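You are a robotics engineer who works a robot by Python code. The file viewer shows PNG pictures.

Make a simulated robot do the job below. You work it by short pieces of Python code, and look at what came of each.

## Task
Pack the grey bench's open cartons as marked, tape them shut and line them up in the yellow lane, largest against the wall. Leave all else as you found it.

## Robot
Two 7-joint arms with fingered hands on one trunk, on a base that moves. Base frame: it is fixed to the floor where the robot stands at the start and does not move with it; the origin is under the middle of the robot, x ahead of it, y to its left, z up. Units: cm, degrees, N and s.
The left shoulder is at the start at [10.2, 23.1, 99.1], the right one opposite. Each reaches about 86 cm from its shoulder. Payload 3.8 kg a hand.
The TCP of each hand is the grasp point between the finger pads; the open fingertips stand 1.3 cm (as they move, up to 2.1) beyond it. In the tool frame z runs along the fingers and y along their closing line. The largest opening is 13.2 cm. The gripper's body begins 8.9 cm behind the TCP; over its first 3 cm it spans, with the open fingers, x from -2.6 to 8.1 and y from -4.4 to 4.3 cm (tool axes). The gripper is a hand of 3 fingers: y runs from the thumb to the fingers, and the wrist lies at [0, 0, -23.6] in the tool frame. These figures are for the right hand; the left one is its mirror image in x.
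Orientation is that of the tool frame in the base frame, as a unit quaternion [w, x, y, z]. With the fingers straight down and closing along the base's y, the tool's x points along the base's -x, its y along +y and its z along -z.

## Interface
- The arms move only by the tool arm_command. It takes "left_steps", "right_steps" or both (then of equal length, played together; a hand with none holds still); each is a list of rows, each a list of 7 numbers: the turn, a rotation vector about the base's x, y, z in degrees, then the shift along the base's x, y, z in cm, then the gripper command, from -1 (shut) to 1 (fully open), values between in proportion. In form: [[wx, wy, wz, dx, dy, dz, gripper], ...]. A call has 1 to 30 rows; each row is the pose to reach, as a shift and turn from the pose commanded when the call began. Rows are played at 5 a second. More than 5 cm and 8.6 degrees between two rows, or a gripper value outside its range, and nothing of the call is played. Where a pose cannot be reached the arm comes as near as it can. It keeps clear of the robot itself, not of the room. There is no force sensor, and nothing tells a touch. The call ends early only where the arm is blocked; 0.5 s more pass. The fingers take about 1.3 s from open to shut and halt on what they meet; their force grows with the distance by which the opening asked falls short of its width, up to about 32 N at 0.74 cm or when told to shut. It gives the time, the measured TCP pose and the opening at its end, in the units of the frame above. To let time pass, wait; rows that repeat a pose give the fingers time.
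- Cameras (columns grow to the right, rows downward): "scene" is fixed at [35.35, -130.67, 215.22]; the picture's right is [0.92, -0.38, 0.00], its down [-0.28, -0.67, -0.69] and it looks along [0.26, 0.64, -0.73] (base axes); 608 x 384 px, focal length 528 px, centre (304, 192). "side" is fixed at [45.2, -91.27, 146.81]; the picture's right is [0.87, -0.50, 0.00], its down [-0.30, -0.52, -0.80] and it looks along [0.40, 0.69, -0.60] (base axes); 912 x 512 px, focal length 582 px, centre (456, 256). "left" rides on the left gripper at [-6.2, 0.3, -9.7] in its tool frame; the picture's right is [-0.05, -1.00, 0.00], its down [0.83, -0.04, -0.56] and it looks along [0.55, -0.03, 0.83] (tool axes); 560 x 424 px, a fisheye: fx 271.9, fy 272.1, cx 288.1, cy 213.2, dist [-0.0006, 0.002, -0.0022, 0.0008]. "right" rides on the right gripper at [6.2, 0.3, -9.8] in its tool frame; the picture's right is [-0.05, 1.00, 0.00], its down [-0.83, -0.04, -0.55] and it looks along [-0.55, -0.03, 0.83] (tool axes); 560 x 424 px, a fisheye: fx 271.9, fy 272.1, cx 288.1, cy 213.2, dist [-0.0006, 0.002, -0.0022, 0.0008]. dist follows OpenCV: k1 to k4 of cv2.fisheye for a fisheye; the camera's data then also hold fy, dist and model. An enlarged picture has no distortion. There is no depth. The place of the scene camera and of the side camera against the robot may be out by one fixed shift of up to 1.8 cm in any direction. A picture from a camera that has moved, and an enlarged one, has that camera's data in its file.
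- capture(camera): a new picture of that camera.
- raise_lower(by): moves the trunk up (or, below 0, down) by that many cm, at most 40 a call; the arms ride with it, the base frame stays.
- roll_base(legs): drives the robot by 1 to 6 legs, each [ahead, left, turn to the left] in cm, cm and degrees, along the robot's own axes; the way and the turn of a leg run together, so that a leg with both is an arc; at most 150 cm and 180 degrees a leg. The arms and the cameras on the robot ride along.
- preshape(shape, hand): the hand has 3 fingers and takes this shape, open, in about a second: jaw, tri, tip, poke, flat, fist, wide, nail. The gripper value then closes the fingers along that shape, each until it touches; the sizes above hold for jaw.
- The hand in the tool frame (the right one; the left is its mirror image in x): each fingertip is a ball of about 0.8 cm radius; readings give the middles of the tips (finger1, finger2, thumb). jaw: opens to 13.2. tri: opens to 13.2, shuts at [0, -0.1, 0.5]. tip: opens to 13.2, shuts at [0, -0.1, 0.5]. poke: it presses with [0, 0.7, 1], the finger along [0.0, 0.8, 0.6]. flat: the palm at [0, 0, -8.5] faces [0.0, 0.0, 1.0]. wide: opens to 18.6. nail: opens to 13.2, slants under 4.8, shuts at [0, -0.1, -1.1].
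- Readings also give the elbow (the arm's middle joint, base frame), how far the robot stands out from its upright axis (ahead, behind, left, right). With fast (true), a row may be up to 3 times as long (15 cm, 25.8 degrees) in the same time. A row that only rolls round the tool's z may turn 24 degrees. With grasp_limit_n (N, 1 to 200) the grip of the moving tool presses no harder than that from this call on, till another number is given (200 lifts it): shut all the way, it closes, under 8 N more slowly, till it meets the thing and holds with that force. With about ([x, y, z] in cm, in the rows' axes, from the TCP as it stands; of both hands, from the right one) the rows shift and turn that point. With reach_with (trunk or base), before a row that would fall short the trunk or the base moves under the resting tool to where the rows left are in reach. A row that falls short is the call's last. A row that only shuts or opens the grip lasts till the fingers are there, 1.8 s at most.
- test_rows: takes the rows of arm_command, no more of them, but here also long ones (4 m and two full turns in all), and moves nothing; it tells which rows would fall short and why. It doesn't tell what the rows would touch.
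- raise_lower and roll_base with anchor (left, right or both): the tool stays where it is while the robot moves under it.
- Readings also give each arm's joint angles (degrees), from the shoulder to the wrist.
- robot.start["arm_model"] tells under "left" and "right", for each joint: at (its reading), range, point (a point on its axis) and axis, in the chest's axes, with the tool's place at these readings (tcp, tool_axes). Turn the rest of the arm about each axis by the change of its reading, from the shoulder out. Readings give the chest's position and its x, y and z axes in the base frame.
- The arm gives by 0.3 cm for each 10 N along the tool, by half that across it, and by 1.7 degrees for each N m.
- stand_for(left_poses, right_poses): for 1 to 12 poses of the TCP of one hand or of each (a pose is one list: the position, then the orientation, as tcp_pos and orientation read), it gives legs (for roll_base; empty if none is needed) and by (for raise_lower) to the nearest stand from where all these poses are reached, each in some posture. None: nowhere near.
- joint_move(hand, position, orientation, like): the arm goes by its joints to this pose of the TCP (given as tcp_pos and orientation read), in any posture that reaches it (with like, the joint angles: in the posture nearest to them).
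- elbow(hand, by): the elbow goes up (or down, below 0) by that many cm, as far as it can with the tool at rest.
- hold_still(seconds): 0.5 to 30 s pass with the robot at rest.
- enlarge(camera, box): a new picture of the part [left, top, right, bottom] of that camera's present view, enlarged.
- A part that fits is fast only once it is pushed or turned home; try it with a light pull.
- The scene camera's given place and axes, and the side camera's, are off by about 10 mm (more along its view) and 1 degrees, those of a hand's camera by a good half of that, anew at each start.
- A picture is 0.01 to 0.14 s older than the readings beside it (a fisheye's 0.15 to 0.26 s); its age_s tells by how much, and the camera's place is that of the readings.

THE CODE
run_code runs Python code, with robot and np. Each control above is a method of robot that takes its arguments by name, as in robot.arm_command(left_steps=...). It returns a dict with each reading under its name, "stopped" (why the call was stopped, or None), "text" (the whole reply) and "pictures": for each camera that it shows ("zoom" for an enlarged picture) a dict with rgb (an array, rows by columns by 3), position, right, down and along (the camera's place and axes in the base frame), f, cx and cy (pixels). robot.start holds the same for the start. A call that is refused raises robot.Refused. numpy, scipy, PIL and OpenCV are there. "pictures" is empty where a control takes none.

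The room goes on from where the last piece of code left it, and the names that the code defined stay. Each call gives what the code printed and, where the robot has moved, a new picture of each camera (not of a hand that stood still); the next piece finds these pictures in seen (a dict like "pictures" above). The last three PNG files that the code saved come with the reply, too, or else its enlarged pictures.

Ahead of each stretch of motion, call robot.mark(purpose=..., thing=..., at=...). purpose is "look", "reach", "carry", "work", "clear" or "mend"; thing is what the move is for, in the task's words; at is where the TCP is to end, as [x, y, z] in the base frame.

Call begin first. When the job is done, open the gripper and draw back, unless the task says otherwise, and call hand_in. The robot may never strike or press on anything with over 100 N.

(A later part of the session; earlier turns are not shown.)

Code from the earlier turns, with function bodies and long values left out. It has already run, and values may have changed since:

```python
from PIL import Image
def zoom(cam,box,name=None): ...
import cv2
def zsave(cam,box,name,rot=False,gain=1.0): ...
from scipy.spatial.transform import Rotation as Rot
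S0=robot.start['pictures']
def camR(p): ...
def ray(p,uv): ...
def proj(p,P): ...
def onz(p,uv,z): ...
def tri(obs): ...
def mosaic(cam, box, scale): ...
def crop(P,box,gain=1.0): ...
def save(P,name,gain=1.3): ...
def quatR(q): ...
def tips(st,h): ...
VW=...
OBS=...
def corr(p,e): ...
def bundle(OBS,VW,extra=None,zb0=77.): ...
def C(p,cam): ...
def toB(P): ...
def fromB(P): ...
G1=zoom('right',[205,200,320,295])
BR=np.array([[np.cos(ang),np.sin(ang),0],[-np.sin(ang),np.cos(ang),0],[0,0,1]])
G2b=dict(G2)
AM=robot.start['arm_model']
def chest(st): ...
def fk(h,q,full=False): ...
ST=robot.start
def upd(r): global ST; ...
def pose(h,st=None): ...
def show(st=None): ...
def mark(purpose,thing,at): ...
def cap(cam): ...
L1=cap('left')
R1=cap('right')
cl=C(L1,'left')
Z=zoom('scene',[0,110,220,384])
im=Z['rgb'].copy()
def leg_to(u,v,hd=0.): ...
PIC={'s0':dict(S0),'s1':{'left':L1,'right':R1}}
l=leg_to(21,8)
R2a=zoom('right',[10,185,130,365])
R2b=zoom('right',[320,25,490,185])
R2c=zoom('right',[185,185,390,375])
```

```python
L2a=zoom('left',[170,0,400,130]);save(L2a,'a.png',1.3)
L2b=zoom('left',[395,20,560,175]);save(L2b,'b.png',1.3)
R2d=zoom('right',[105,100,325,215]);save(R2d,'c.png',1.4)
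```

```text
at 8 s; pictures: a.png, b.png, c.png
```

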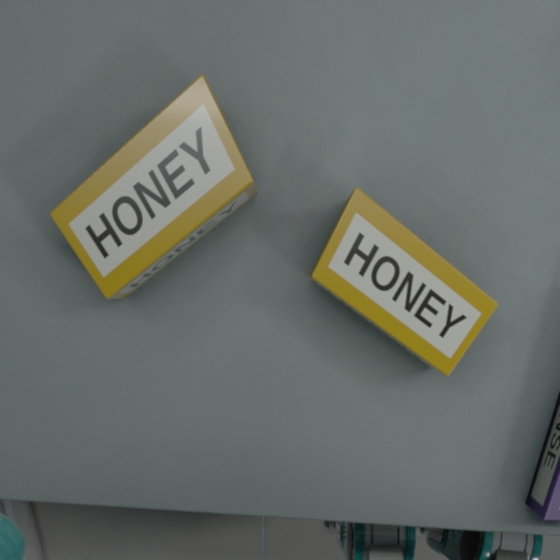

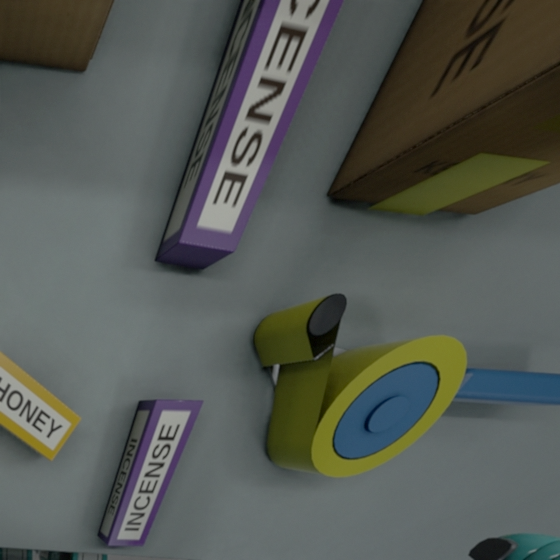

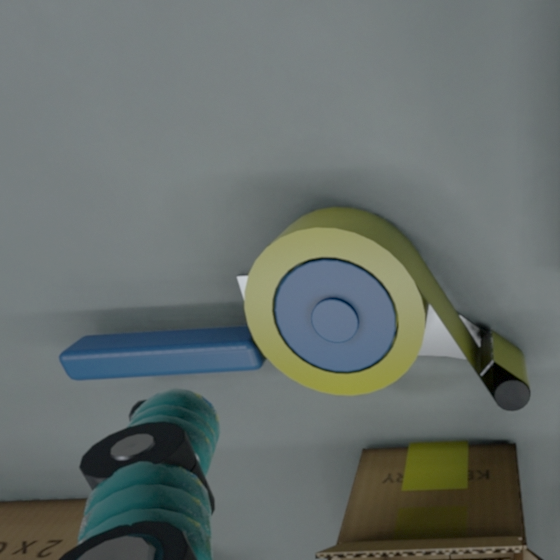

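```python
VW.update({'R2b':(R2b,'right'),'R2c':(R2c,'right'),'R2d':(R2d,'right'),'L2a':(L2a,'left'),'L2b':(L2b,'left'),'G1':(G1,'right'),'G2':(G2b,'side')})
def add(n,**k): OBS.setdefault(n,{}).update(k)
add('i1_t00',R2b=(46,192),L2b=(107,546)); 
add('i1_t01',R2b=(138,182));add('i1_t10',R2b=(43,473),L2b=(203,401));add('i1_t11',R2b=(112,467),L2b=(157,400))
OBS['i1_t00'].pop('L2b'); add('i1_t01',L2b=(107,546))
add('h1_t0',R2b=(281,368),L2a=(448,376));add('h1_t1',R2b=(230,435),L2a=(499,304));add('h1_t2',R2b=(346,496),L2a=(357,187));add('h1_t3',R2b=(400,438),L2a=(311,277))
add('h1_b0',R2b=(251,355));add('h1_b1',R2b=(206,417))
add('h2_t0',L2a=(107,299));add('h2_t1',L2a=(254,183),R2b=(427,488));add('h2_t2',L2a=(203,74),R2b=(437,536));add('h2_t3',L2a=(50,213));add('h2_b2',R2b=(398,512))
add('I_b00',R2c=(153,118),R2d=(363,449));add('I_b01',R2c=(322,112),R2d=(515,443),L2b=(328,196))
add('I_fxm0',R2c=(102,236));add('I_fxm1',R2c=(329,229));add('I_fym0',R2c=(34,301));add('I_fym1',R2c=(104,468));add('I_fyp0',R2c=(414,290));add('I_fyp1',R2c=(392,461));add('I_fxp0',R2c=(176,490));add('I_fxp1',R2c=(327,486))
add('g_hub',G1=(202,301),G2=(332,465),R2d=(335,320),SC=(411,690))
add('g_rol',G1=(501,423),G2=(499,147),R2d=(512,394),R2c=(318,58),L2b=(327,314),SC=(453,593))
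add('i2_t00',SDa=(648,608),R2c=(437,81),L2b=(235,250));add('i2_t01',SDa=(632,564),R2c=(507,82),L2b=(180,241))
add('i2_b00',SDa=(657,662),R2c=(428,56),RTc=(498,5));add('i2_b01',R2c=(492,56),L2b=(156,260))
add('i2_t10',R2c=(412,239),RTc=(466,180));add('i2_t11',R2c=(469,238),RTc=(526,182))
add('c2_t01',R2c=(466,342),RTc=(515,280));add('c2_t11',R2c=(458,377),RTc=(502,315));add('c2_b01',R2c=(455,301),RTc=(504,229))
E,zb,PT,s=bundle(OBS,VW,zb0=78.3)
CE=E
print(E,zb,np.sqrt(np.mean(s.fun**2)))
for n in PT:
    print(n,toB(PT[n]),[int(np.linalg.norm(proj(corr(VW[v][0],E[VW[v][1]]),PT[n])[0]-uv)) for v,uv in OBS[n].items()])
J=s.jac;cov=np.linalg.inv(J.T@J);print(np.sqrt(np.diag(cov))[:28])
for h in ('left','right'): print(h,proj(C(PIC['s2'][h],h),tips(ST,h)))
```

```text
{'scene': array([ 0.03,  0.3 ,  0.68,  1.67,  0.06, -0.88]), 'side': array([-0.32,  0.24,  1.07,  1.3 , -0.06, -1.03]), 'right': array([ 0.66, -0.28, -0.19, -0.36, -0.03, -0.32]), 'left': array([ 0.29,  0.13,  0.26, -0.53, -0.26,  0.21])} 78.03449446401365 0.5632409667403188
i1_t00 [45.15  9.88 81.19] [0, 3, 0, 1, 1]
i1_t01 [44.83 14.39 81.16] [0, 1, 0, 0, 1, 0]
i1_t10 [59.98 10.83 81.25] [1, 0, 1, 0, 0]
i1_t11 [59.73 15.36 81.19] [0, 1, 0, 0, 1]
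i1_b00 [45.08  9.86 78.04] [0, 0, 0]
i1_b10 [59.89 10.77 78.01] [1, 1, 1]
i1_b01 [44.83 14.39 77.99] [1, 1]
h1_t0 [53.77 24.13 81.81] [1, 1, 0, 0]
h1_t1 [57.64 22.28 81.83] [0, 2, 1, 0, 1]
h1_t2 [62.01 31.12 81.95] [0, 0, 0, 0]
h1_t3 [58.1  33.03 81.89] [0, 1, 1, 0]
h1_b0 [53.72 24.17 78.03] [1, 1, 0, 1]
h1_b1 [57.62 22.31 78.02] [1, 0, 0, 1]
h2_t0 [56.14 44.63 81.68] [0, 0, 0]
h2_t1 [61.78 36.41 81.91] [2, 2, 1, 2]
h2_t2 [65.38 38.91 81.87] [0, 0, 0, 0]
h2_t3 [59.72 47.06 81.87] [0, 0, 0]
h2_b2 [65.29 38.9  78.03] [0, 1, 0]
I_b00 [73.81 -6.07 78.07] [1, 0, 0, 0, 0]
I_t00 [73.69 -6.01 89.28] [1, 2, 0]
I_b01 [73.57  6.41 78.09] [1, 1, 1, 1, 2]
I_fxm0 [69.71 -5.55 93.43] [1, 1, 1, 1]
I_fxm1 [69.62  5.81 93.46] [0, 1, 0, 0]
I_fym0 [74.05 -9.85 93.94] [1, 6, 0, 0]
I_fym1 [92.45 -9.76 93.9 ] [0, 0, 1]
I_fyp0 [74.   10.29 93.87] [1, 1, 1, 1]
I_fyp1 [92.42 10.47 93.93] [0, 0, 0]
I_fxp0 [96.85 -5.26 93.6 ] [0, 0, 0]
I_fxp1 [96.74  6.04 93.61] [0, 0, 0]
I_t11 [92.7   6.35 89.21] [2, 3]
c1_t01 [ 65.9  -41.85  82.29] [0, 0, 0]
c1_t11 [ 71.57 -42.23  82.35] [1, 1, 1]
c1_t10 [ 70.59 -59.07  82.26] [1, 1]
c1_t00 [ 64.88 -58.72  82.39] [0, 0]
c1_b00 [ 64.85 -58.61  78.  ] [1, 1]
C_b00 [ 78.67 -49.94  78.06] [0, 0, 1]
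C_t00 [ 78.63 -49.95  90.09] [2, 1, 0]
C_fxm0 [ 73.96 -49.52  95.65] [0, 0, 0]
C_fxm1 [ 73.61 -28.75  96.12] [0, 0]
C_b10 [ 93.12 -49.73  78.03] [0, 0]
C_fxp1 [ 97.08 -28.25  95.99] [1, 0]
C_fxp0 [ 97.2  -49.66  96.13] [0, 0]
C_fyp0 [ 78.74 -23.19  95.36] [0, 0]
C_fym0 [ 79.35 -54.26  94.77] [0, 0]
C_fym1 [ 92.26 -54.63  95.64] [0, 0]
C_t11 [ 92.46 -27.85  90.35] [0, 0]
C_t01 [ 78.54 -27.92  90.19] [0, 0]
L_b00 [54.45 62.11 78.04] [0, 0, 0]
L_b01 [54.16 89.05 78.03] [0, 0]
T_b01 [41.49 94.81 78.03] [0, 0]
H_fxm1 [73.48 42.19 93.79] [0, 0]
H_fyp0 [77.55 46.83 93.28] [0, 0]
H_fyp1 [87.89 46.86 93.29] [0, 0]
H_fym0 [77.73 23.03 93.36] [0, 0]
H_fym1 [87.89 22.85 93.46] [1, 2]
H_t00 [77.42 27.06 89.09] [0, 0]
H_t11 [88.46 43.53 88.96] [0, 0]
g_hub [60.15 -4.86 83.63] [1, 0, 1, 0]
g_rol [65.84  5.82 83.46] [0, 0, 0, 0, 0, 0]
i2_t00 [69.12 13.75 81.4 ] [0, 1, 0]
i2_t01 [69.26 18.23 81.39] [0, 0, 0]
i2_b00 [69.17 13.77 78.04] [0, 0, 0]
i2_b01 [69.33 18.21 78.04] [0, 0]
i2_t10 [84.   13.39 81.35] [0, 0]
i2_t11 [84.08 17.88 81.33] [0, 0]
c2_t01 [96.62 19.22 82.15] [0, 0]
c2_t11 [100.85  18.82  82.93] [0, 0]
c2_b01 [96.35 19.11 78.03] [0, 0]
[0.13 0.16 0.14 0.51 0.45 0.47 0.11 0.13 0.11 0.3  0.33 0.31 0.11 0.1  0.11 0.34 0.33 0.37 0.31 0.25 0.23 0.4  0.37 0.39 0.4  0.33 0.36 0.4 ]
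left [[137.05 177.06]
 [147.49 221.13]
 [452.5  214.85]]
right [[446.55 172.57]
 [434.87 212.77]
 [143.5  210.13]]
at 8 s; pictures: none, as the robot has not moved
```

```python
from scipy.spatial.transform import Slerp
def unit(a): a=np.array(a,float);return a/np.linalg.norm(a)
def rot(axis,deg): return Rot.from_rotvec(unit(axis)*np.radians(deg)).as_matrix()
U,V,Z=np.eye(3)
def hd(deg): return np.array([np.cos(np.radians(deg)),np.sin(np.radians(deg)),0])
def ori(h,z,cam):
    # tool frame from finger direction z and the side on which the camera stands (bench frame)
    z=unit(z);x=np.array(cam,float);x=unit(x-z*(x@z))
    if h=='left': x=-x
    return np.c_[x,np.cross(z,x),z]
def down(h,psi,tilt=0,toward=0):
    # fingers down, camera at heading psi; then fingers lean by tilt toward heading 'toward'
    R=ori(h,-Z,hd(psi))
    return rot(np.cross(-Z,hd(toward)),tilt)@R if tilt else R
CMD={};GR={'left':1.,'right':1.}
def sync(h=None):
    for k in ([h] if h else ['left','right']): CMD[k]=pose(k)
sync()
WMAX={'left':13.2,'right':13.2}
def gw(w,mx=13.2): return float(np.clip(2*w/mx-1,-1,1))
def angle(Ra,Rb): return np.degrees(np.linalg.norm(Rot.from_matrix(Rb@Ra.T).as_rotvec()))
def path(h,wps,v=3.5,w=7.,blend=0.8,start=None,ease=True,n=None):
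    # wps: list of (P,R,g); None keeps the last. Rounded corners, eased ends.
    P,R,g=start if start else (*CMD[h],GR[h])
    K=[(np.array(P,float),R,g)]
    for p,r,gg in wps:
        K.append((K[-1][0] if p is None else np.array(p,float),K[-1][1] if r is None else r,K[-1][2] if gg is None else gg))
    T=[0]
    for a,b in zip(K,K[1:]): T.append(T[-1]+max(np.linalg.norm(b[0]-a[0])/v,angle(a[1],b[1])/w,1e-3))
    T=np.array(T);tot=T[-1]
    Ps=np.array([k[0] for k in K]);gs=np.array([k[2] for k in K]);sl=Slerp(T,Rot.from_matrix([k[1] for k in K]))
    N=n or int(np.ceil(tot+(1.5 if ease else 0)))
    e=min(1.5,N/2.) if ease else 0
    out=[]
    for i in range(1,N+1):
        if e:
            x=(i*i/(2*e) if i<e else (N-e-(N-i)**2/(2*e) if i>N-e else i-e/2))/(N-e)
        else: x=i/N
        t=min(x*tot,tot);b=min(blend,t,tot-t)
        ts=np.clip(t+np.linspace(-b,b,9),0,tot)
        out.append((np.array([np.interp(ts,T,Ps[:,j]).mean() for j in range(3)]),sl(ts).mean().as_matrix(),float(np.interp(t,T,gs))))
    return out
def rows_of(seq,P0,R0):
    return [[*map(float,np.degrees(BR.T@Rot.from_matrix(R@R0.T).as_rotvec())),*map(float,fromB(P-P0)),float(np.clip(g,-1,1))] for P,R,g in seq]
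def pad(seq,n): return list(seq)+[seq[-1]]*(n-len(seq))
def play(left=None,right=None,**kw):
    S={h:s for h,s in (('left',left),('right',right)) if s}
    n=max(len(s) for s in S.values());S={h:pad(s,n) for h,s in S.items()}
    k=int(np.ceil(n/30));m=int(np.ceil(n/k))
    for i in range(0,n,m):
        a={h+'_steps':rows_of(s[i:i+m],*CMD[h]) for h,s in S.items()}
        r=upd(robot.arm_command(**a,**kw))
        for h,s in S.items(): CMD[h]=s[i:i+m][-1][:2];GR[h]=s[i:i+m][-1][2]
        if r['stopped']:
            print(r['text'][:600])
            for h in S: sync(h)
            return False
    for h in S:
        P,R=pose(h);print(h,'err',P-CMD[h][0],round(angle(R,CMD[h][1]),1),'w',ST[h+'_width'])
    return True
def test(left=None,right=None):
    S={h:s for h,s in (('left',left),('right',right)) if s}
    n=max(len(s) for s in S.values());S={h:pad(s,n) for h,s in S.items()}
    idx=np.unique(np.round(np.linspace(0,n-1,min(n,30))).astype(int))
    r=robot.test_rows(**{h+'_steps':rows_of([s[i] for i in idx],*CMD[h]) for h,s in S.items()})
    print(r['text'][:900]);return r
def chestB(st=None):
    cp,cR=chest(st or ST);return toB(cp),BR@cR
def chest_at(u,v,hdg,st=None,):
    st=st or ST;cp,cR=chestB(st);b=st['robot x, y, heading'];b0=toB([b[0],b[1],0]);Rz=rot(Z,hdg-(b[2]+6.35))
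    return np.array([u,v,0])+Rz@(cp-b0),Rz@cR
def ik(h,P,R,q0,ch=None,it=60):
    cp,cR=ch or chestB();Pc=cR.T@(np.array(P)-cp);Rc=cR.T@R
    q=np.array(q0,float);lo,hi=np.array(AM[h]['range']).T
    for _ in range(it):
        p,r,pts,axs=fk(h,q,True)
        e=np.r_[Pc-p,25*Rot.from_matrix(Rc@r.T).as_rotvec()]
        if np.linalg.norm(e)<0.02:break
        J=np.r_[np.cross(axs,p-pts).T,25*axs.T]
        free=np.ones(7)
        for _2 in range(3):
            Jf=J*free;dq=np.degrees(Jf.T@np.linalg.solve(Jf@Jf.T+1.0*np.eye(6),e))
            bad=((q>=hi)&(dq>0))|((q<=lo)&(dq<0))
            if not bad.any():break
            free[bad]=0
        q=np.clip(q+dq*min(1,10/np.abs(dq).max()),lo,hi)
    p,r,pts,axs=fk(h,q,True)
    return q,np.linalg.norm(Pc-p),angle(Rc,r),cp+pts@cR.T
def sim(h,seq,q0=None,ch=None,every=4):
    q=ST[h+'_joint angles'] if q0 is None else q0
    for i,(P,R,g) in enumerate(seq):
        q,ep,ea,pts=ik(h,P,R,q,ch)
        if i%every==0 or i==len(seq)-1 or ep>0.3: print(i,np.round(P,1),np.round(q).astype(int),'err %.1f %.1f'%(ep,ea),'elb',np.round(pts[3]),'reach %.1f'%np.linalg.norm(pts[5]-pts[1]))
    return q
for h in ('left','right'):
    q=list(ST[h+'_joint angles']);q[3]=2
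    p,r,pts,axs=fk(h,q,True);print(h,'max',np.linalg.norm(pts[5]-pts[1]),chestB()[0]+chestB()[1]@pts[1])
def boxfit(names):
    X=np.array([toB(PT[n]) for n in names]);c=X.mean(0);w,vv=np.linalg.eigh(np.cov((X-c)[:,:2].T));a=np.degrees(np.arctan2(vv[1,1],vv[0,1]))%180
    return c,a,2*np.sqrt(w*3/4)
BX={k:boxfit(n) for k,n in dict(h1=['h1_t%d'%i for i in range(4)],h2=['h2_t%d'%i for i in range(4)],i1=['i1_t00','i1_t01','i1_t10','i1_t11'],i2=['i2_t00','i2_t01','i2_t10','i2_t11'],c1=['c1_t00','c1_t01','c1_t10','c1_t11']).items()}
print(BX)
sl=path('left',[([60.75,41.75,88],down('left',124.5),gw(7)),([60.75,41.75,80.3],None,None),([61,41,99],down('left',110),None),([82.95,35.3,99],down('left',90),None),([82.95,35.3,81.2],None,None)])
sr=path('right',[([52.4,12.6,88],down('right',183.7,12),gw(7)),([52.4,12.6,80],None,None),([55,11,99],None,None),([83.2,.2,99],down('right',181,12),None),([83.2,.2,81],None,None)])
sim('left',sl);sim('right',sr);test(left=sl);test(right=sr)
```

```text
left max 62.09061962162604 [ 23.51  29.75 110.74]
right max 62.10377619985197 [ 24.93 -16.71 109.99]
{'h1': (array([57.88, 27.64, 81.87]), np.float64(63.78595719400085), array([4.32, 9.88])), 'h2': (array([60.75, 41.75, 81.83]), np.float64(124.60599909797013), array([4.36, 9.94])), 'i1': (array([52.42, 12.61, 81.2 ]), np.float64(3.7035369423614384), array([ 4.53, 14.9 ])), 'i2': (array([76.61, 15.81, 81.37]), np.float64(178.62871185904567), array([ 4.49, 14.86])), 'c1': (array([ 68.24, -50.46,  82.32]), np.float64(86.62174935008623), array([ 5.7 , 16.89]))}
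0 [ 51.2  33.2 104.9] [152  96 -97 127 -57  96 -27] err 0.0 0.0 elb [ 34.  57. 124.] reach 33.1
4 [ 53.3  35.1 101.1] [ 149   97 -102  126  -63   91   -5] err 0.0 0.0 elb [ 34.  58. 123.] reach 33.3
8 [55.5 37.  97.3] [ 145   98 -106  124  -69   86   18] err 0.0 0.0 elb [ 34.  58. 122.] reach 34.3
12 [57.6 39.  93.5] [ 140   97 -110  121  -73   81   41] err 0.0 0.0 elb [ 35.  58. 121.] reach 35.8
16 [59.8 40.9 89.6] [ 136   95 -114  116  -76   75   64] err 0.0 0.0 elb [ 36.  58. 120.] reach 37.8
20 [60.8 41.7 81.9] [ 128   90 -119  114  -81   63   75] err 0.0 0.0 elb [ 39.  57. 119.] reach 39.0
24 [60.9 41.2 94.1] [ 141   95 -112  112  -72   81   63] err 0.0 0.0 elb [ 36.  58. 121.] reach 39.6
28 [69.5 38.8 99. ] [ 140   79 -108   89  -65   86   44] err 0.0 0.0 elb [ 43.  52. 124.] reach 48.2
32 [82.1 35.5 98.3] [ 130   52 -105   44  -62   91   16] err 0.0 0.0 elb [ 53.  41. 120.] reach 59.7
36 [83.  35.3 85.5] [ 119   50 -106   47  -63   78   16] err 0.0 0.0 elb [ 54.  41. 114.] reach 59.3
38 [83.  35.3 81.2] [ 115   48 -106   46  -63   74   16] err 0.0 0.0 elb [ 54.  41. 112.] reach 59.4
0 [ 53.1   4.6 103.8] [ 128   49  -62  113  114 -101    7] err 0.0 0.0 elb [ 54. -24. 121.] reach 39.2
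4 [52.6 10.7 91.8] [123  36 -74 119  92 -91  18] err 0.0 0.0 elb [ 57. -18. 116.] reach 36.7
8 [52.6 12.5 81.9] [116  29 -85 117  76 -85  23] err 0.0 0.0 elb [ 57. -15. 110.] reach 37.3
12 [54.4 11.3 95. ] [126  36 -73 115  94 -92  15] err 0.0 0.0 elb [ 56. -18. 118.] reach 38.2
16 [64.   7.6 99. ] [126  44 -71 102  94 -95  -5] err 0.0 0.0 elb [ 56. -22. 119.] reach 43.6
20 [76.8  2.7 99. ] [123  44 -73  77  91 -93 -30] err 0.0 0.0 elb [ 56. -22. 117.] reach 52.2
24 [83.2  0.2 92.1] [118  39 -76  62  87 -85 -41] err 0.0 0.0 elb [ 57. -21. 113.] reach 56.2
28 [83.2  0.2 81. ] [108  36 -79  62  82 -76 -39] err 0.0 0.0 elb [ 57. -21. 108.] reach 56.2
every row is in reach
left fingertips at the last pose, as now bent (base frame): [[79.1, 27.9, 80.7], [78.8, 25.5, 80.7], [93.8, 25.0, 80.8]]
every row is in reach
right fingertips at the last pose, as now bent (base frame): [[82.3, -1.7, 80.2], [84.7, -1.9, 80.7], [82.1, -16.6, 80.6]]
at 8 s; pictures: scene, side
```

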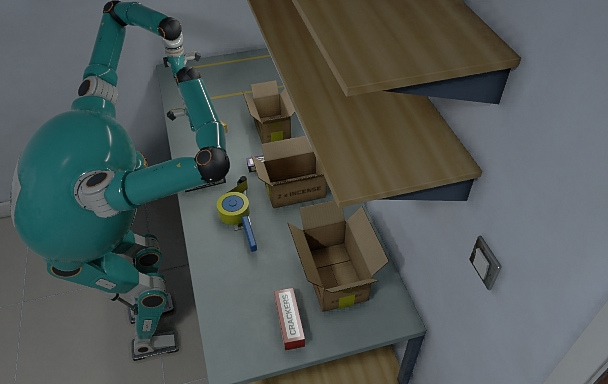

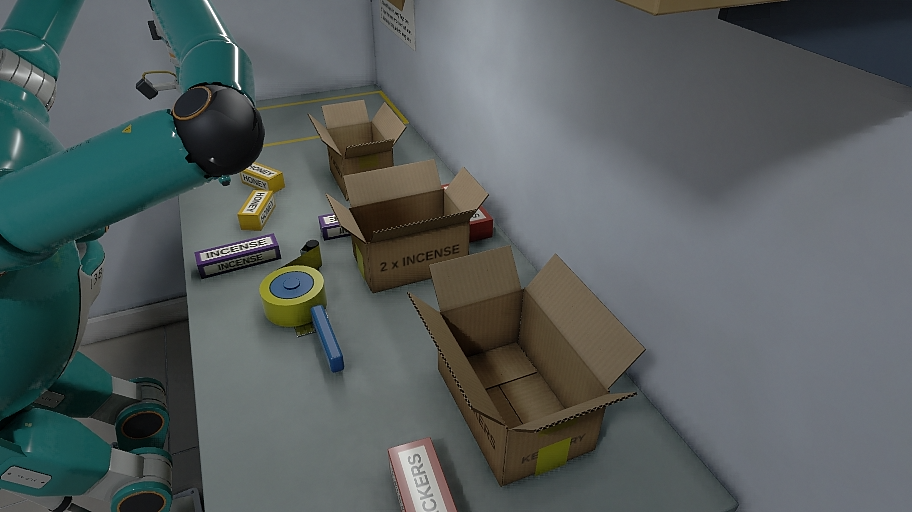

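```python
mark('reach','honey box and incense box',[52.4,12.6,80.5])
sl=path('left',[([60.75,41.75,87],down('left',124.6),gw(7.5))],w=8)
sr=path('right',[([52.4,12.6,94],down('right',183.7,3),gw(7.5)),([52.4,12.6,87],None,None)],n=len(sl))
play(left=sl,right=sr);show()
def draw(P,cam,lines,name=None,scale=1,gain=1.3,col=(255,0,0),pts=None):
    c=C(P,cam);im=np.clip((P['rgb']/255.)**(1/gain)*255,0,255).astype(np.uint8)
    im=cv2.resize(im,None,fx=scale,fy=scale,interpolation=cv2.INTER_CUBIC)
    for L in lines:
        L=np.array(L,float)
        for a,b in zip(L,L[1:]):
            X=fromB(np.linspace(a,b,8))
            if ((X-c['position'])@c['along']).min()<0.5: continue
            uv=proj(c,X)*scale
            cv2.polylines(im,[np.clip(np.round(uv*8),-1e6,1e6).astype(np.int32)],False,col,1,cv2.LINE_AA,3)
    if pts is not None:
        for uv in proj(c,fromB(pts))*scale: cv2.circle(im,(int(uv[0]),int(uv[1])),3,(0,255,255),-1)
    if name: Image.fromarray(im).save(name)
    return im
def rect(c,a,L,W,z=None):
    c=np.array(c,float).copy()
    if z is not None:c[2]=z
    e,f=hd(a)*L/2,hd(a+90)*W/2
    return [c+e+f,c+e-f,c-e-f,c-e+f,c+e+f]
def boxlines(): return [rect(c,a,d[1],d[0]) for c,a,d in BX.values()]
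def tipsB(h): return toB(tips(ST,h))
draw(cap('left'),'left',boxlines(),'a.png',2,pts=tipsB('left'));draw(cap('right'),'right',boxlines(),'b.png',2,pts=tipsB('right'));
```

```text
left err [ 0.03  0.12 -0.08] 0.3 w 7.4
right err [-0.09 -0.1  -0.01] 0.2 w 7.41
left P [60.78 41.87 86.92] x [ 0.57 -0.82  0.  ] z [-0. -0. -1.] w 7.4 q [132.9, 93.5, -115.9, 113.9, -77.2, 70.4, 74.1] elb [ 37.22  57.52 119.6 ]
right P [52.31 12.5  86.99] x [-1.   -0.06 -0.05] z [ 0.05 -0.   -1.  ] w 7.41 q [117.3, 31.7, -76.8, 112.4, 90.9, -87.7, 13.9] elb [ 57.25 -16.55 112.11]
base [15.71  6.42] 1.35 chest [ 19.78   6.51 108.69] [0.8993, -0.0794, -0.4301] trunk [-38.7, 9.5] t 12.2 out [52.3, 28.0, 58.7, 31.4]
at 12 s; pictures: scene, right, left, side, a.png, b.png
```

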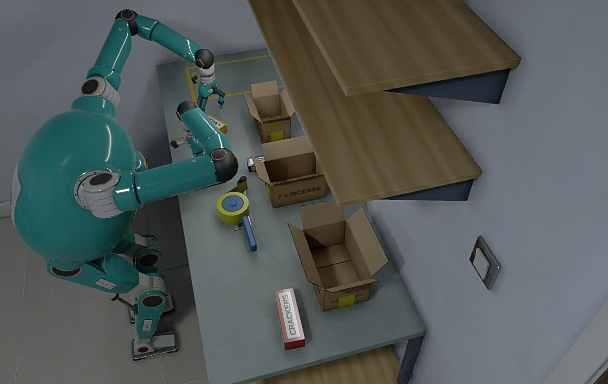

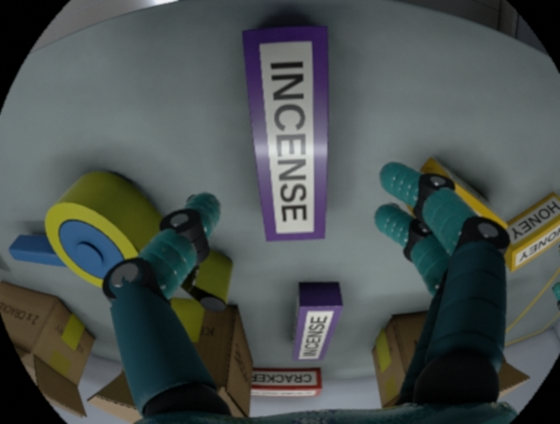

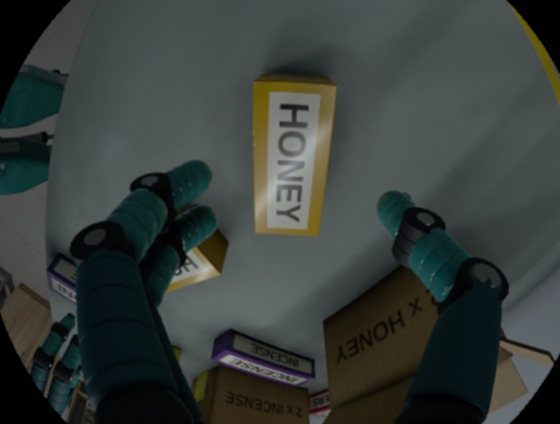

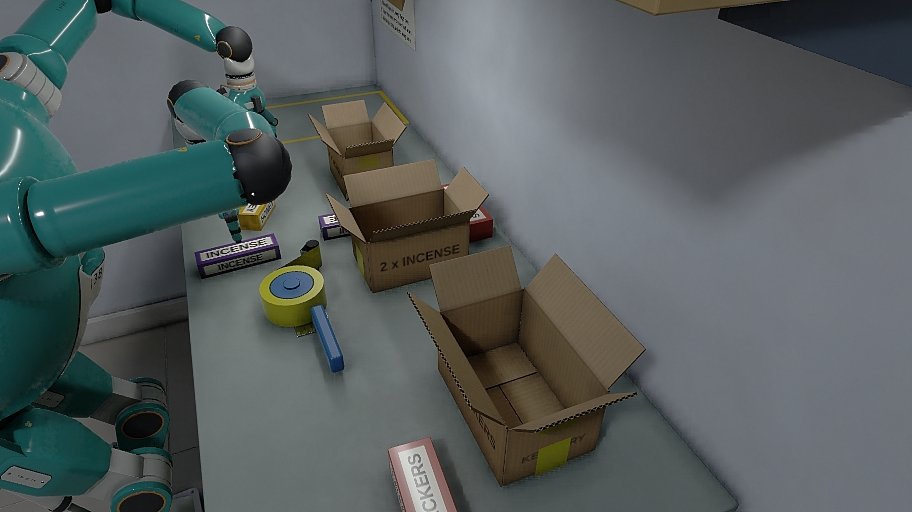

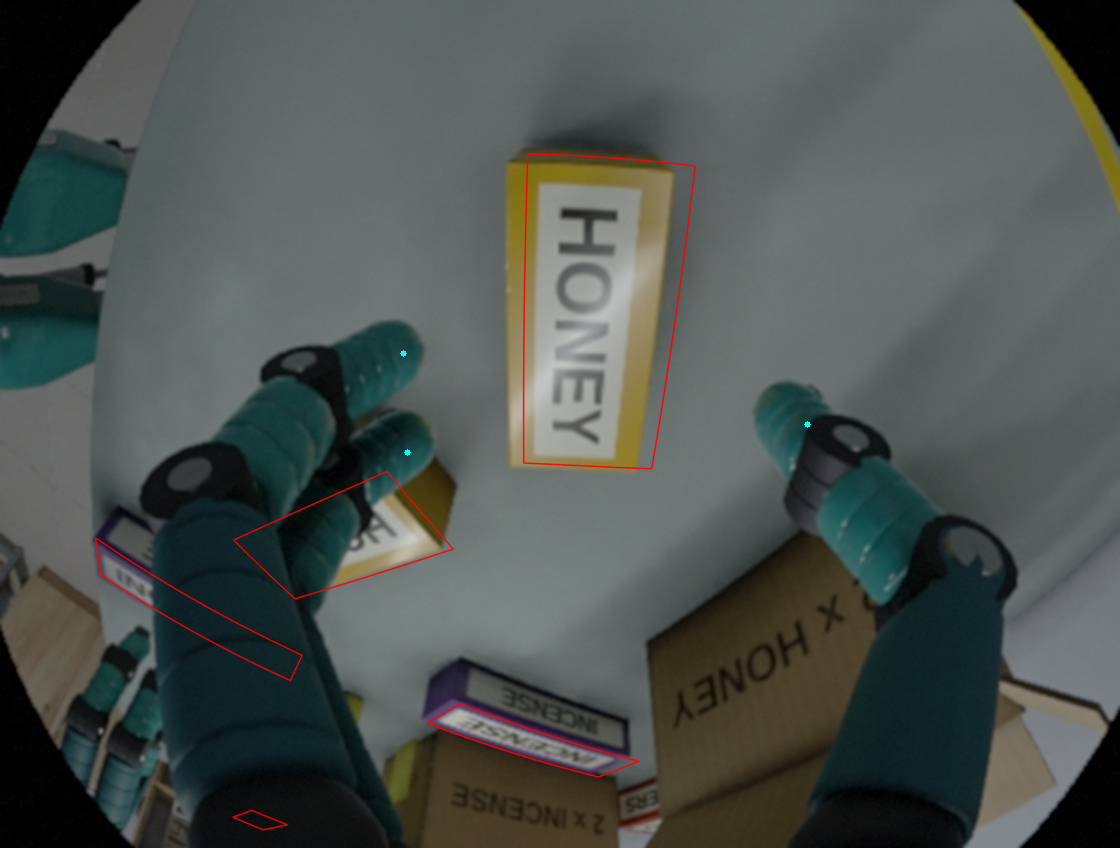

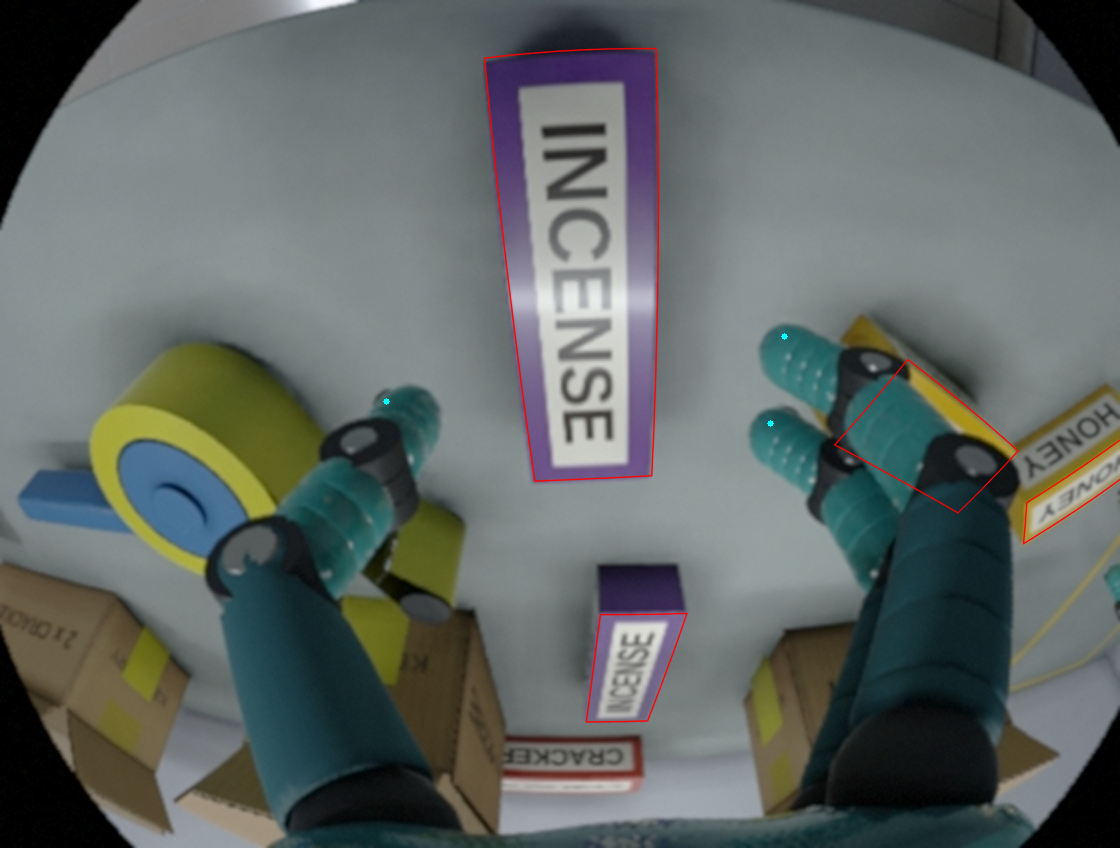

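```python
L3=cap('left');R3=cap('right')
def toolpts(h,X): P,R=pose(h);return P+np.array(X,float)@R.T
def toolgrid(h,x=0):
    return [toolpts(h,[[x,y,2],[x,y,-14]]) for y in (-8,-4,0,4,8)]+[toolpts(h,[[x,-8,z],[x,8,z]]) for z in (0,-4,-8,-12)]
Za=zoom('scene',[175,55,245,125]);draw(Za,'scene',toolgrid('left'),'a.png',2,pts=tipsB('left'))
Zb=zoom('side',[190,30,310,160]);draw(Zb,'side',toolgrid('left'),'b.png',1,pts=tipsB('left'))
# knuckle discs seen by the right camera, assumed x of their outer faces
P,R=pose('right');c=C(R3,'right')
for nm,uv,x in [('f PIP',(977/2,462/2),2.2),('f DIP',(875/2,360/2),2.0),('t PIP',(248/2,545/2),1.1),('t DIP',(352/2,438/2),0.9),('f base',(915/2,780/2),2.2),('t base',(350/2,800/2),1.1)]:
    o,d=ray(c,uv);o=R.T@(toB(o)-P);d=R.T@toB(d);print(nm,o+d*(x-o[0])/d[0])
print(ST['right_fingertips'])
```

```text
f PIP [ 2.2   5.29 -5.4 ]
f DIP [ 2.    5.29 -2.17]
t PIP [ 1.1  -5.01 -5.19]
t DIP [ 0.9  -4.27 -2.23]
f base [ 2.2   2.46 -9.05]
t base [ 1.1  -2.32 -8.62]
[[1.21, 4.53, 0.48], [-1.15, 4.54, 0.53], [0.04, -4.6, 0.48]]
at 12 s; pictures: a.png, b.png
```

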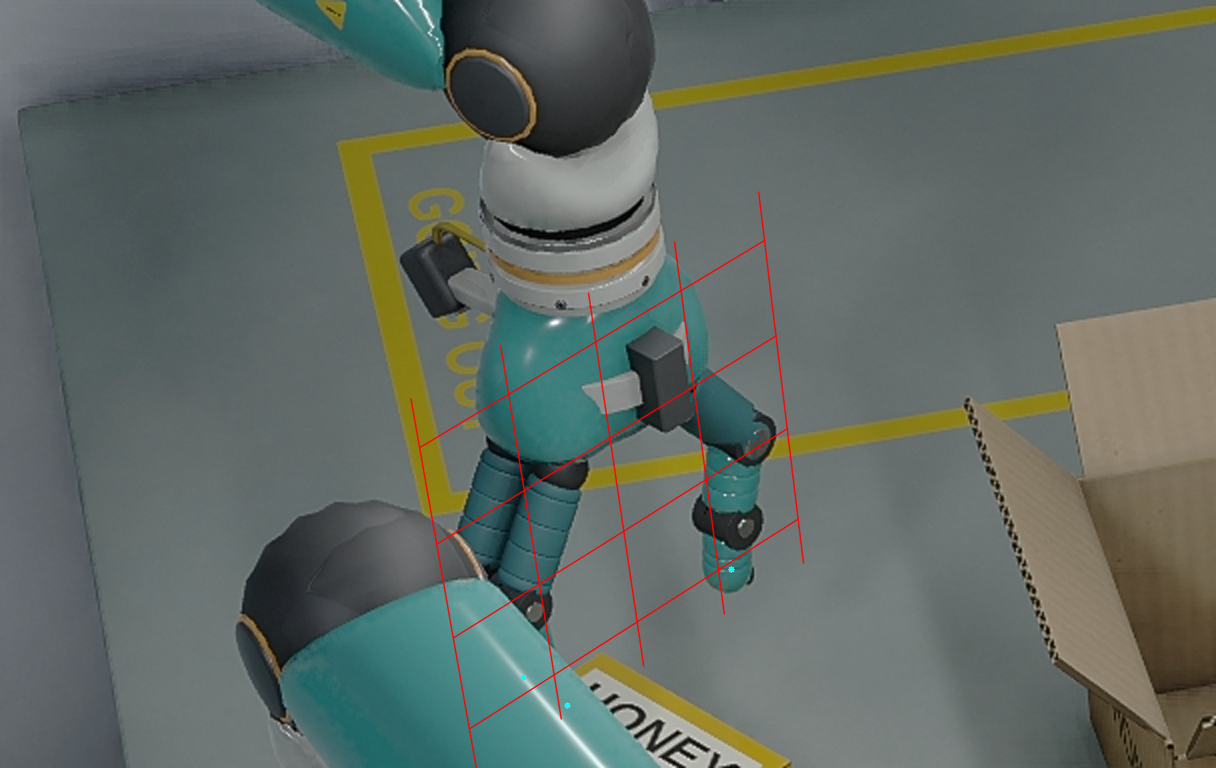

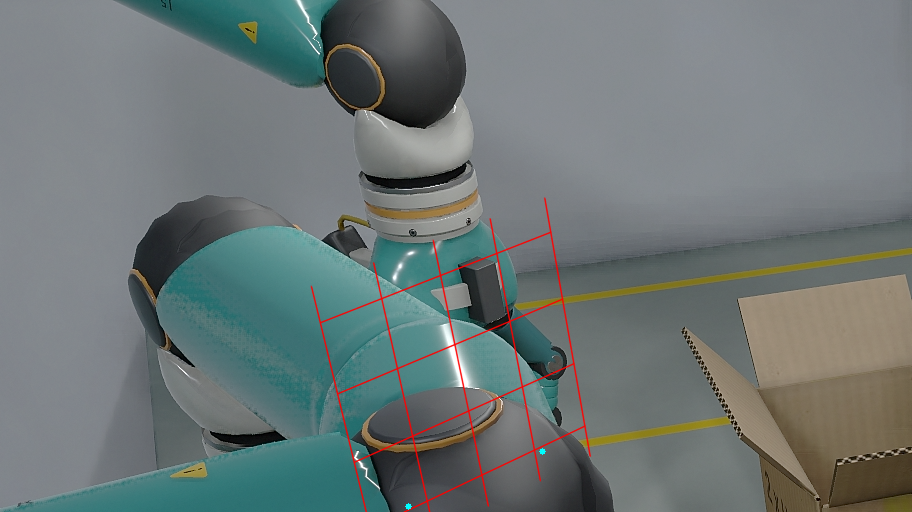

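```python
VW.update({'L3':(L3,'left'),'R3':(R3,'right')})
h=lambda a,b:(a/2,b/2)
add('h2_t0',L3=h(507,161));add('h2_t3',L3=h(675,169));add('h2_t1',L3=h(510,467));add('h2_t2',L3=h(638,472))
add('i1_t00',R3=h(485,59));add('i1_t01',R3=h(656,49));add('i1_t10',R3=h(534,481));add('i1_t11',R3=h(651,476))
add('i2_t00',R3=h(600,614));add('i2_t01',R3=h(686,613),L3=h(427,722));add('i2_b00',R3=h(598,565));add('i2_b01',R3=h(678,565),L3=h(461,658))
add('H_b00',SDa=(749,503),L3=h(647,643),L2b=(86,71))
OBS.pop('c2_t11')
def extra(E,zb,X):
    r=[]
    for g in (['h1_t%d'%i for i in range(4)]+['h2_t%d'%i for i in range(4)],['i1_t00','i1_t01','i1_t10','i1_t11','i2_t00','i2_t01','i2_t10','i2_t11'],['c1_t00','c1_t01','c1_t10','c1_t11','c2_t01']):
        z=np.array([X[n][2] for n in g]);r+=list((z-z.mean())/0.06)
    return r
E,zb,PT,s=bundle(OBS,VW,extra,zb0=78.0)
CE=E
print(E,zb,np.sqrt(np.mean(s.fun**2)))
for n in PT:
    e=[int(np.linalg.norm(proj(corr(VW[v][0],E[VW[v][1]]),PT[n])[0]-uv)) for v,uv in OBS[n].items()]
    if n[0] in 'HIg' or max(e)>2: print(n,toB(PT[n]),e)
def refit(): return {k:boxfit(n) for k,n in dict(h1=['h1_t%d'%i for i in range(4)],h2=['h2_t%d'%i for i in range(4)],i1=['i1_t00','i1_t01','i1_t10','i1_t11'],i2=['i2_t00','i2_t01','i2_t10','i2_t11'],c1=['c1_t00','c1_t01','c1_t10','c1_t11']).items()}
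BX=refit();print(BX)
X,e=tri([(C(Za,'scene'),(330,190)),(C(Zb,'side'),(483,290))]);P,R=pose('left');print('second box',R.T@(toB(X)-P),e)
X,e=tri([(C(Za,'scene'),(380,220)),(C(Zb,'side'),(556,362))]);print('thumb pip',R.T@(toB(X)-P),e)
c=C(R2c,'right');print('inner',[toB(onz(c,uv,89.2)) for uv in [(173,400),(329,396)]])
```

```text
{'scene': array([ 0.09,  0.37,  0.63,  1.89,  0.04, -1.01]), 'side': array([-0.25,  0.29,  1.  ,  1.45, -0.1 , -1.24]), 'right': array([ 0.63, -0.28, -0.18, -0.65,  0.  , -0.42]), 'left': array([ 0.24, -0.  ,  0.2 , -0.32, -0.14,  0.24])} 78.16379038132254 0.7246324370370312
i1_t00 [45.1   9.59 81.35] [0, 3, 1, 1, 1, 0]
I_b00 [73.73 -6.36 78.19] [1, 0, 0, 0, 0]
I_t00 [73.63 -6.29 89.38] [1, 2, 0]
I_b01 [73.5   6.12 78.21] [2, 1, 1, 1, 2]
I_fxm0 [69.66 -5.83 93.54] [1, 1, 1, 1]
I_fxm1 [69.57  5.53 93.55] [0, 1, 0, 0]
I_fym0 [ 74.   -10.13  94.04] [1, 6, 0, 0]
I_fym1 [ 92.38 -10.04  93.98] [1, 0, 1]
I_fyp0 [73.95 10.01 93.96] [0, 1, 1, 1]
I_fyp1 [92.36 10.18 94.  ] [0, 0, 0]
I_fxp0 [96.78 -5.55 93.67] [0, 0, 0]
I_fxp1 [96.67  5.75 93.68] [0, 0, 0]
I_t11 [92.62  6.05 89.28] [2, 3]
H_fxm1 [73.43 41.89 93.86] [0, 0]
H_fyp0 [77.5  46.54 93.33] [0, 0]
H_fyp1 [87.83 46.58 93.32] [0, 0]
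H_fym0 [77.67 22.75 93.43] [0, 0]
H_fym1 [87.83 22.58 93.51] [1, 2]
H_t00 [77.36 26.77 89.16] [0, 0]
H_t11 [88.4  43.25 88.99] [0, 0]
g_hub [60.09 -5.14 83.76] [0, 0, 1, 0]
g_rol [65.77  5.53 83.57] [0, 0, 1, 0, 0, 0]
i2_t01 [69.18 17.91 81.47] [0, 1, 0, 0, 14]
H_b00 [77.19 26.79 78.18] [2, 1, 1]
{'h1': (array([57.82, 27.35, 81.97]), np.float64(63.85153232482209), array([4.32, 9.9 ])), 'h2': (array([60.69, 41.42, 81.96]), np.float64(124.83388648223828), array([4.36, 9.87])), 'i1': (array([52.36, 12.32, 81.35]), np.float64(3.635112286855531), array([ 4.52, 14.88])), 'i2': (array([76.59, 15.53, 81.41]), np.float64(178.70180975419095), array([ 4.46, 14.91])), 'c1': (array([ 68.18, -50.71,  82.45]), np.float64(86.59544163287579), array([ 5.69, 16.87]))}
second box [  3.58   0.25 -12.04] [0.07 0.07]
thumb pip [ 1.32 -5.61 -5.24] [0.05 0.05]
inner [array([92.53, -5.8 , 89.2 ]), array([92.47,  6.14, 89.2 ])]
at 12 s; pictures: none, as the robot has not moved
```

```python
ZB=78.16
mark('reach','honey box and incense box',[52.36,12.32,80.6])
RL=down('left',34.8,12,34.8)
sl=path('left',[([60.4,41.2,85.5],RL,gw(12.4)),([60.69,41.42,80.9],None,None)],w=8,blend=0.6)
sr=path('right',[([52.36,12.32,80.6],down('right',183.6,3),gw(6.8))],n=len(sl))
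sl+= [(sl[-1][0],sl[-1][1],-1)]; sr+=[(sr[-1][0],sr[-1][1],-1)]
play(left=sl,right=sr,grasp_limit_n=15);show()
print(ST['left_fingertips'],ST['right_fingertips'])
```

```text
left err [-0.05 -0.01  0.03] 0.3 w 9.31
right err [ 0.   -0.05 -0.1 ] 0.1 w 4.04
left P [60.64 41.41 80.93] x [-0.81 -0.55 -0.21] z [ 0.17  0.12 -0.98] w 9.31 q [125.0, 91.2, -117.7, 124.1, -101.6, 61.1, 3.8] elb [ 38.56  57.4  118.46]
right P [52.36 12.27 80.5 ] x [-1.   -0.06 -0.05] z [ 0.05  0.   -1.  ] w 4.04 q [111.8, 30.1, -83.0, 112.3, 83.0, -82.8, 14.6] elb [ 57.25 -16.98 108.43]
base [15.71  6.42] 1.35 chest [ 19.83   6.39 108.78] [0.9003, -0.0795, -0.428] trunk [-38.7, 9.5] t 17.5 out [50.7, 28.0, 58.6, 31.5]
[[-1.14, 5.39, 0.52], [1.15, 5.36, 0.45], [-0.01, -5.78, 0.34]] [[1.15, 2.89, 0.44], [-1.15, 2.89, 0.52], [-0.02, -2.82, 0.45]]
at 17 s; pictures: scene, right, left, side
```

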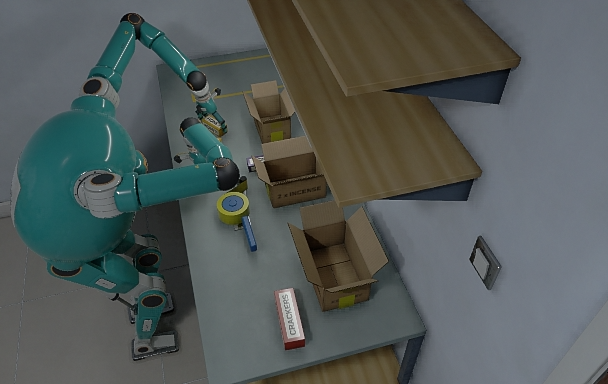

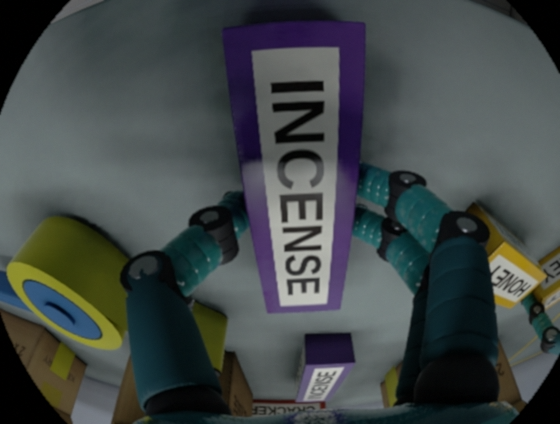

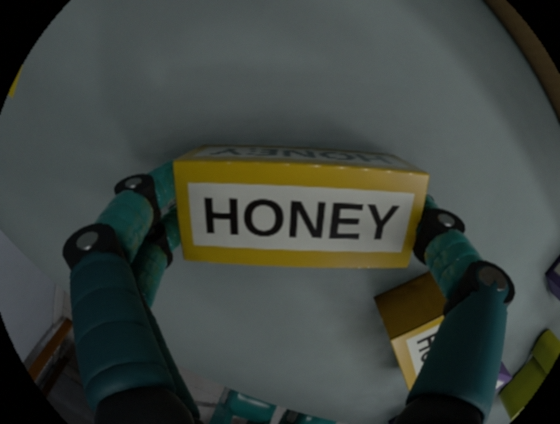

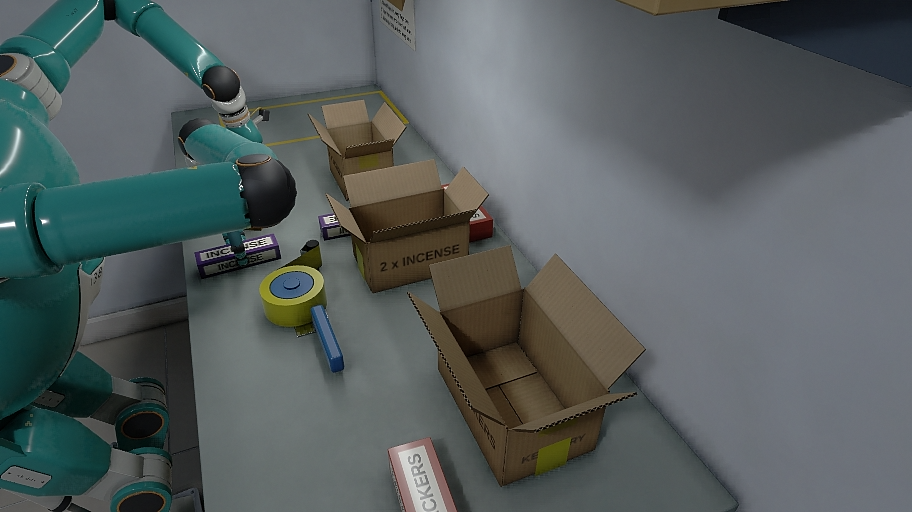

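```python
sl=path('left',[([61,41,92],None,None),([68,38,98.5],down('left',15,12,15),None),([81,35.0,98.5],down('left',0.5,12,0.5),None),([82.9,35.0,93],None,None)])
sr=path('right',[([53,11.5,92],None,None),([61,6,98.5],down('right',182,6),None),([82,0,98.5],down('right',180.7,7),None),([83.5,-0.1,93],down('right',180.7,4),None)])
r=test(left=sl,right=sr)
if 'every row is in reach' in r['text']:
    mark('carry','honey box and incense box',[83.5,-0.1,93])
    play(left=sl,right=sr);show()
    def carton(c,a,L,W,H): return [rect([c[0],c[1],ZB+H],a,L,W),rect([c[0],c[1],ZB+0.6],a,L-0.6,W-0.6)]
    draw(cap('left'),'left',carton((82.9,35.0),90.5,16.5,11.1,10.9),'a.png',2);draw(cap('right'),'right',carton((83.1,-0.1),0.7,19.1,12.45,11.15),'b.png',2)
    save(zoom('side',[300,60,520,260]),'c.png')
```

```text
every row is in reach
left fingertips at the last pose, as now bent (base frame): [[88.1, 30.8, 92.7], [85.7, 31.1, 92.2], [85.7, 19.8, 92.6]]
right fingertips at the last pose, as now bent (base frame): [[82.1, -6.5, 92.4], [84.5, -6.8, 92.5], [82.7, -12.4, 92.6]]
left err [ 0.26 -0.13  0.09] 0.2 w 9.25
right err [-0.06 -0.04 -0.02] 0.2 w 4.02
left P [83.16 34.87 93.09] x [-0.98 -0.01 -0.21] z [ 0.21  0.   -0.98] w 9.25 q [126.6, 61.9, -103.2, 68.0, -72.5, 70.9, -61.1] elb [ 50.12  46.   119.4 ]
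right P [83.44 -0.14 92.98] x [-1.   -0.01 -0.07] z [ 0.07  0.   -1.  ] w 4.02 q [118.2, 31.9, -72.4, 44.1, 89.4, -93.1, -51.5] elb [ 57.21 -16.72 113.31]
base [15.71  6.42] 1.35 chest [ 19.89   6.51 108.95] [0.9011, -0.0796, -0.4262] trunk [-38.7, 9.5] t 21.1 out [73.5, 28.0, 46.6, 31.4]
at 21 s; pictures: scene, right, left, side, a.png, b.png, c.png
```

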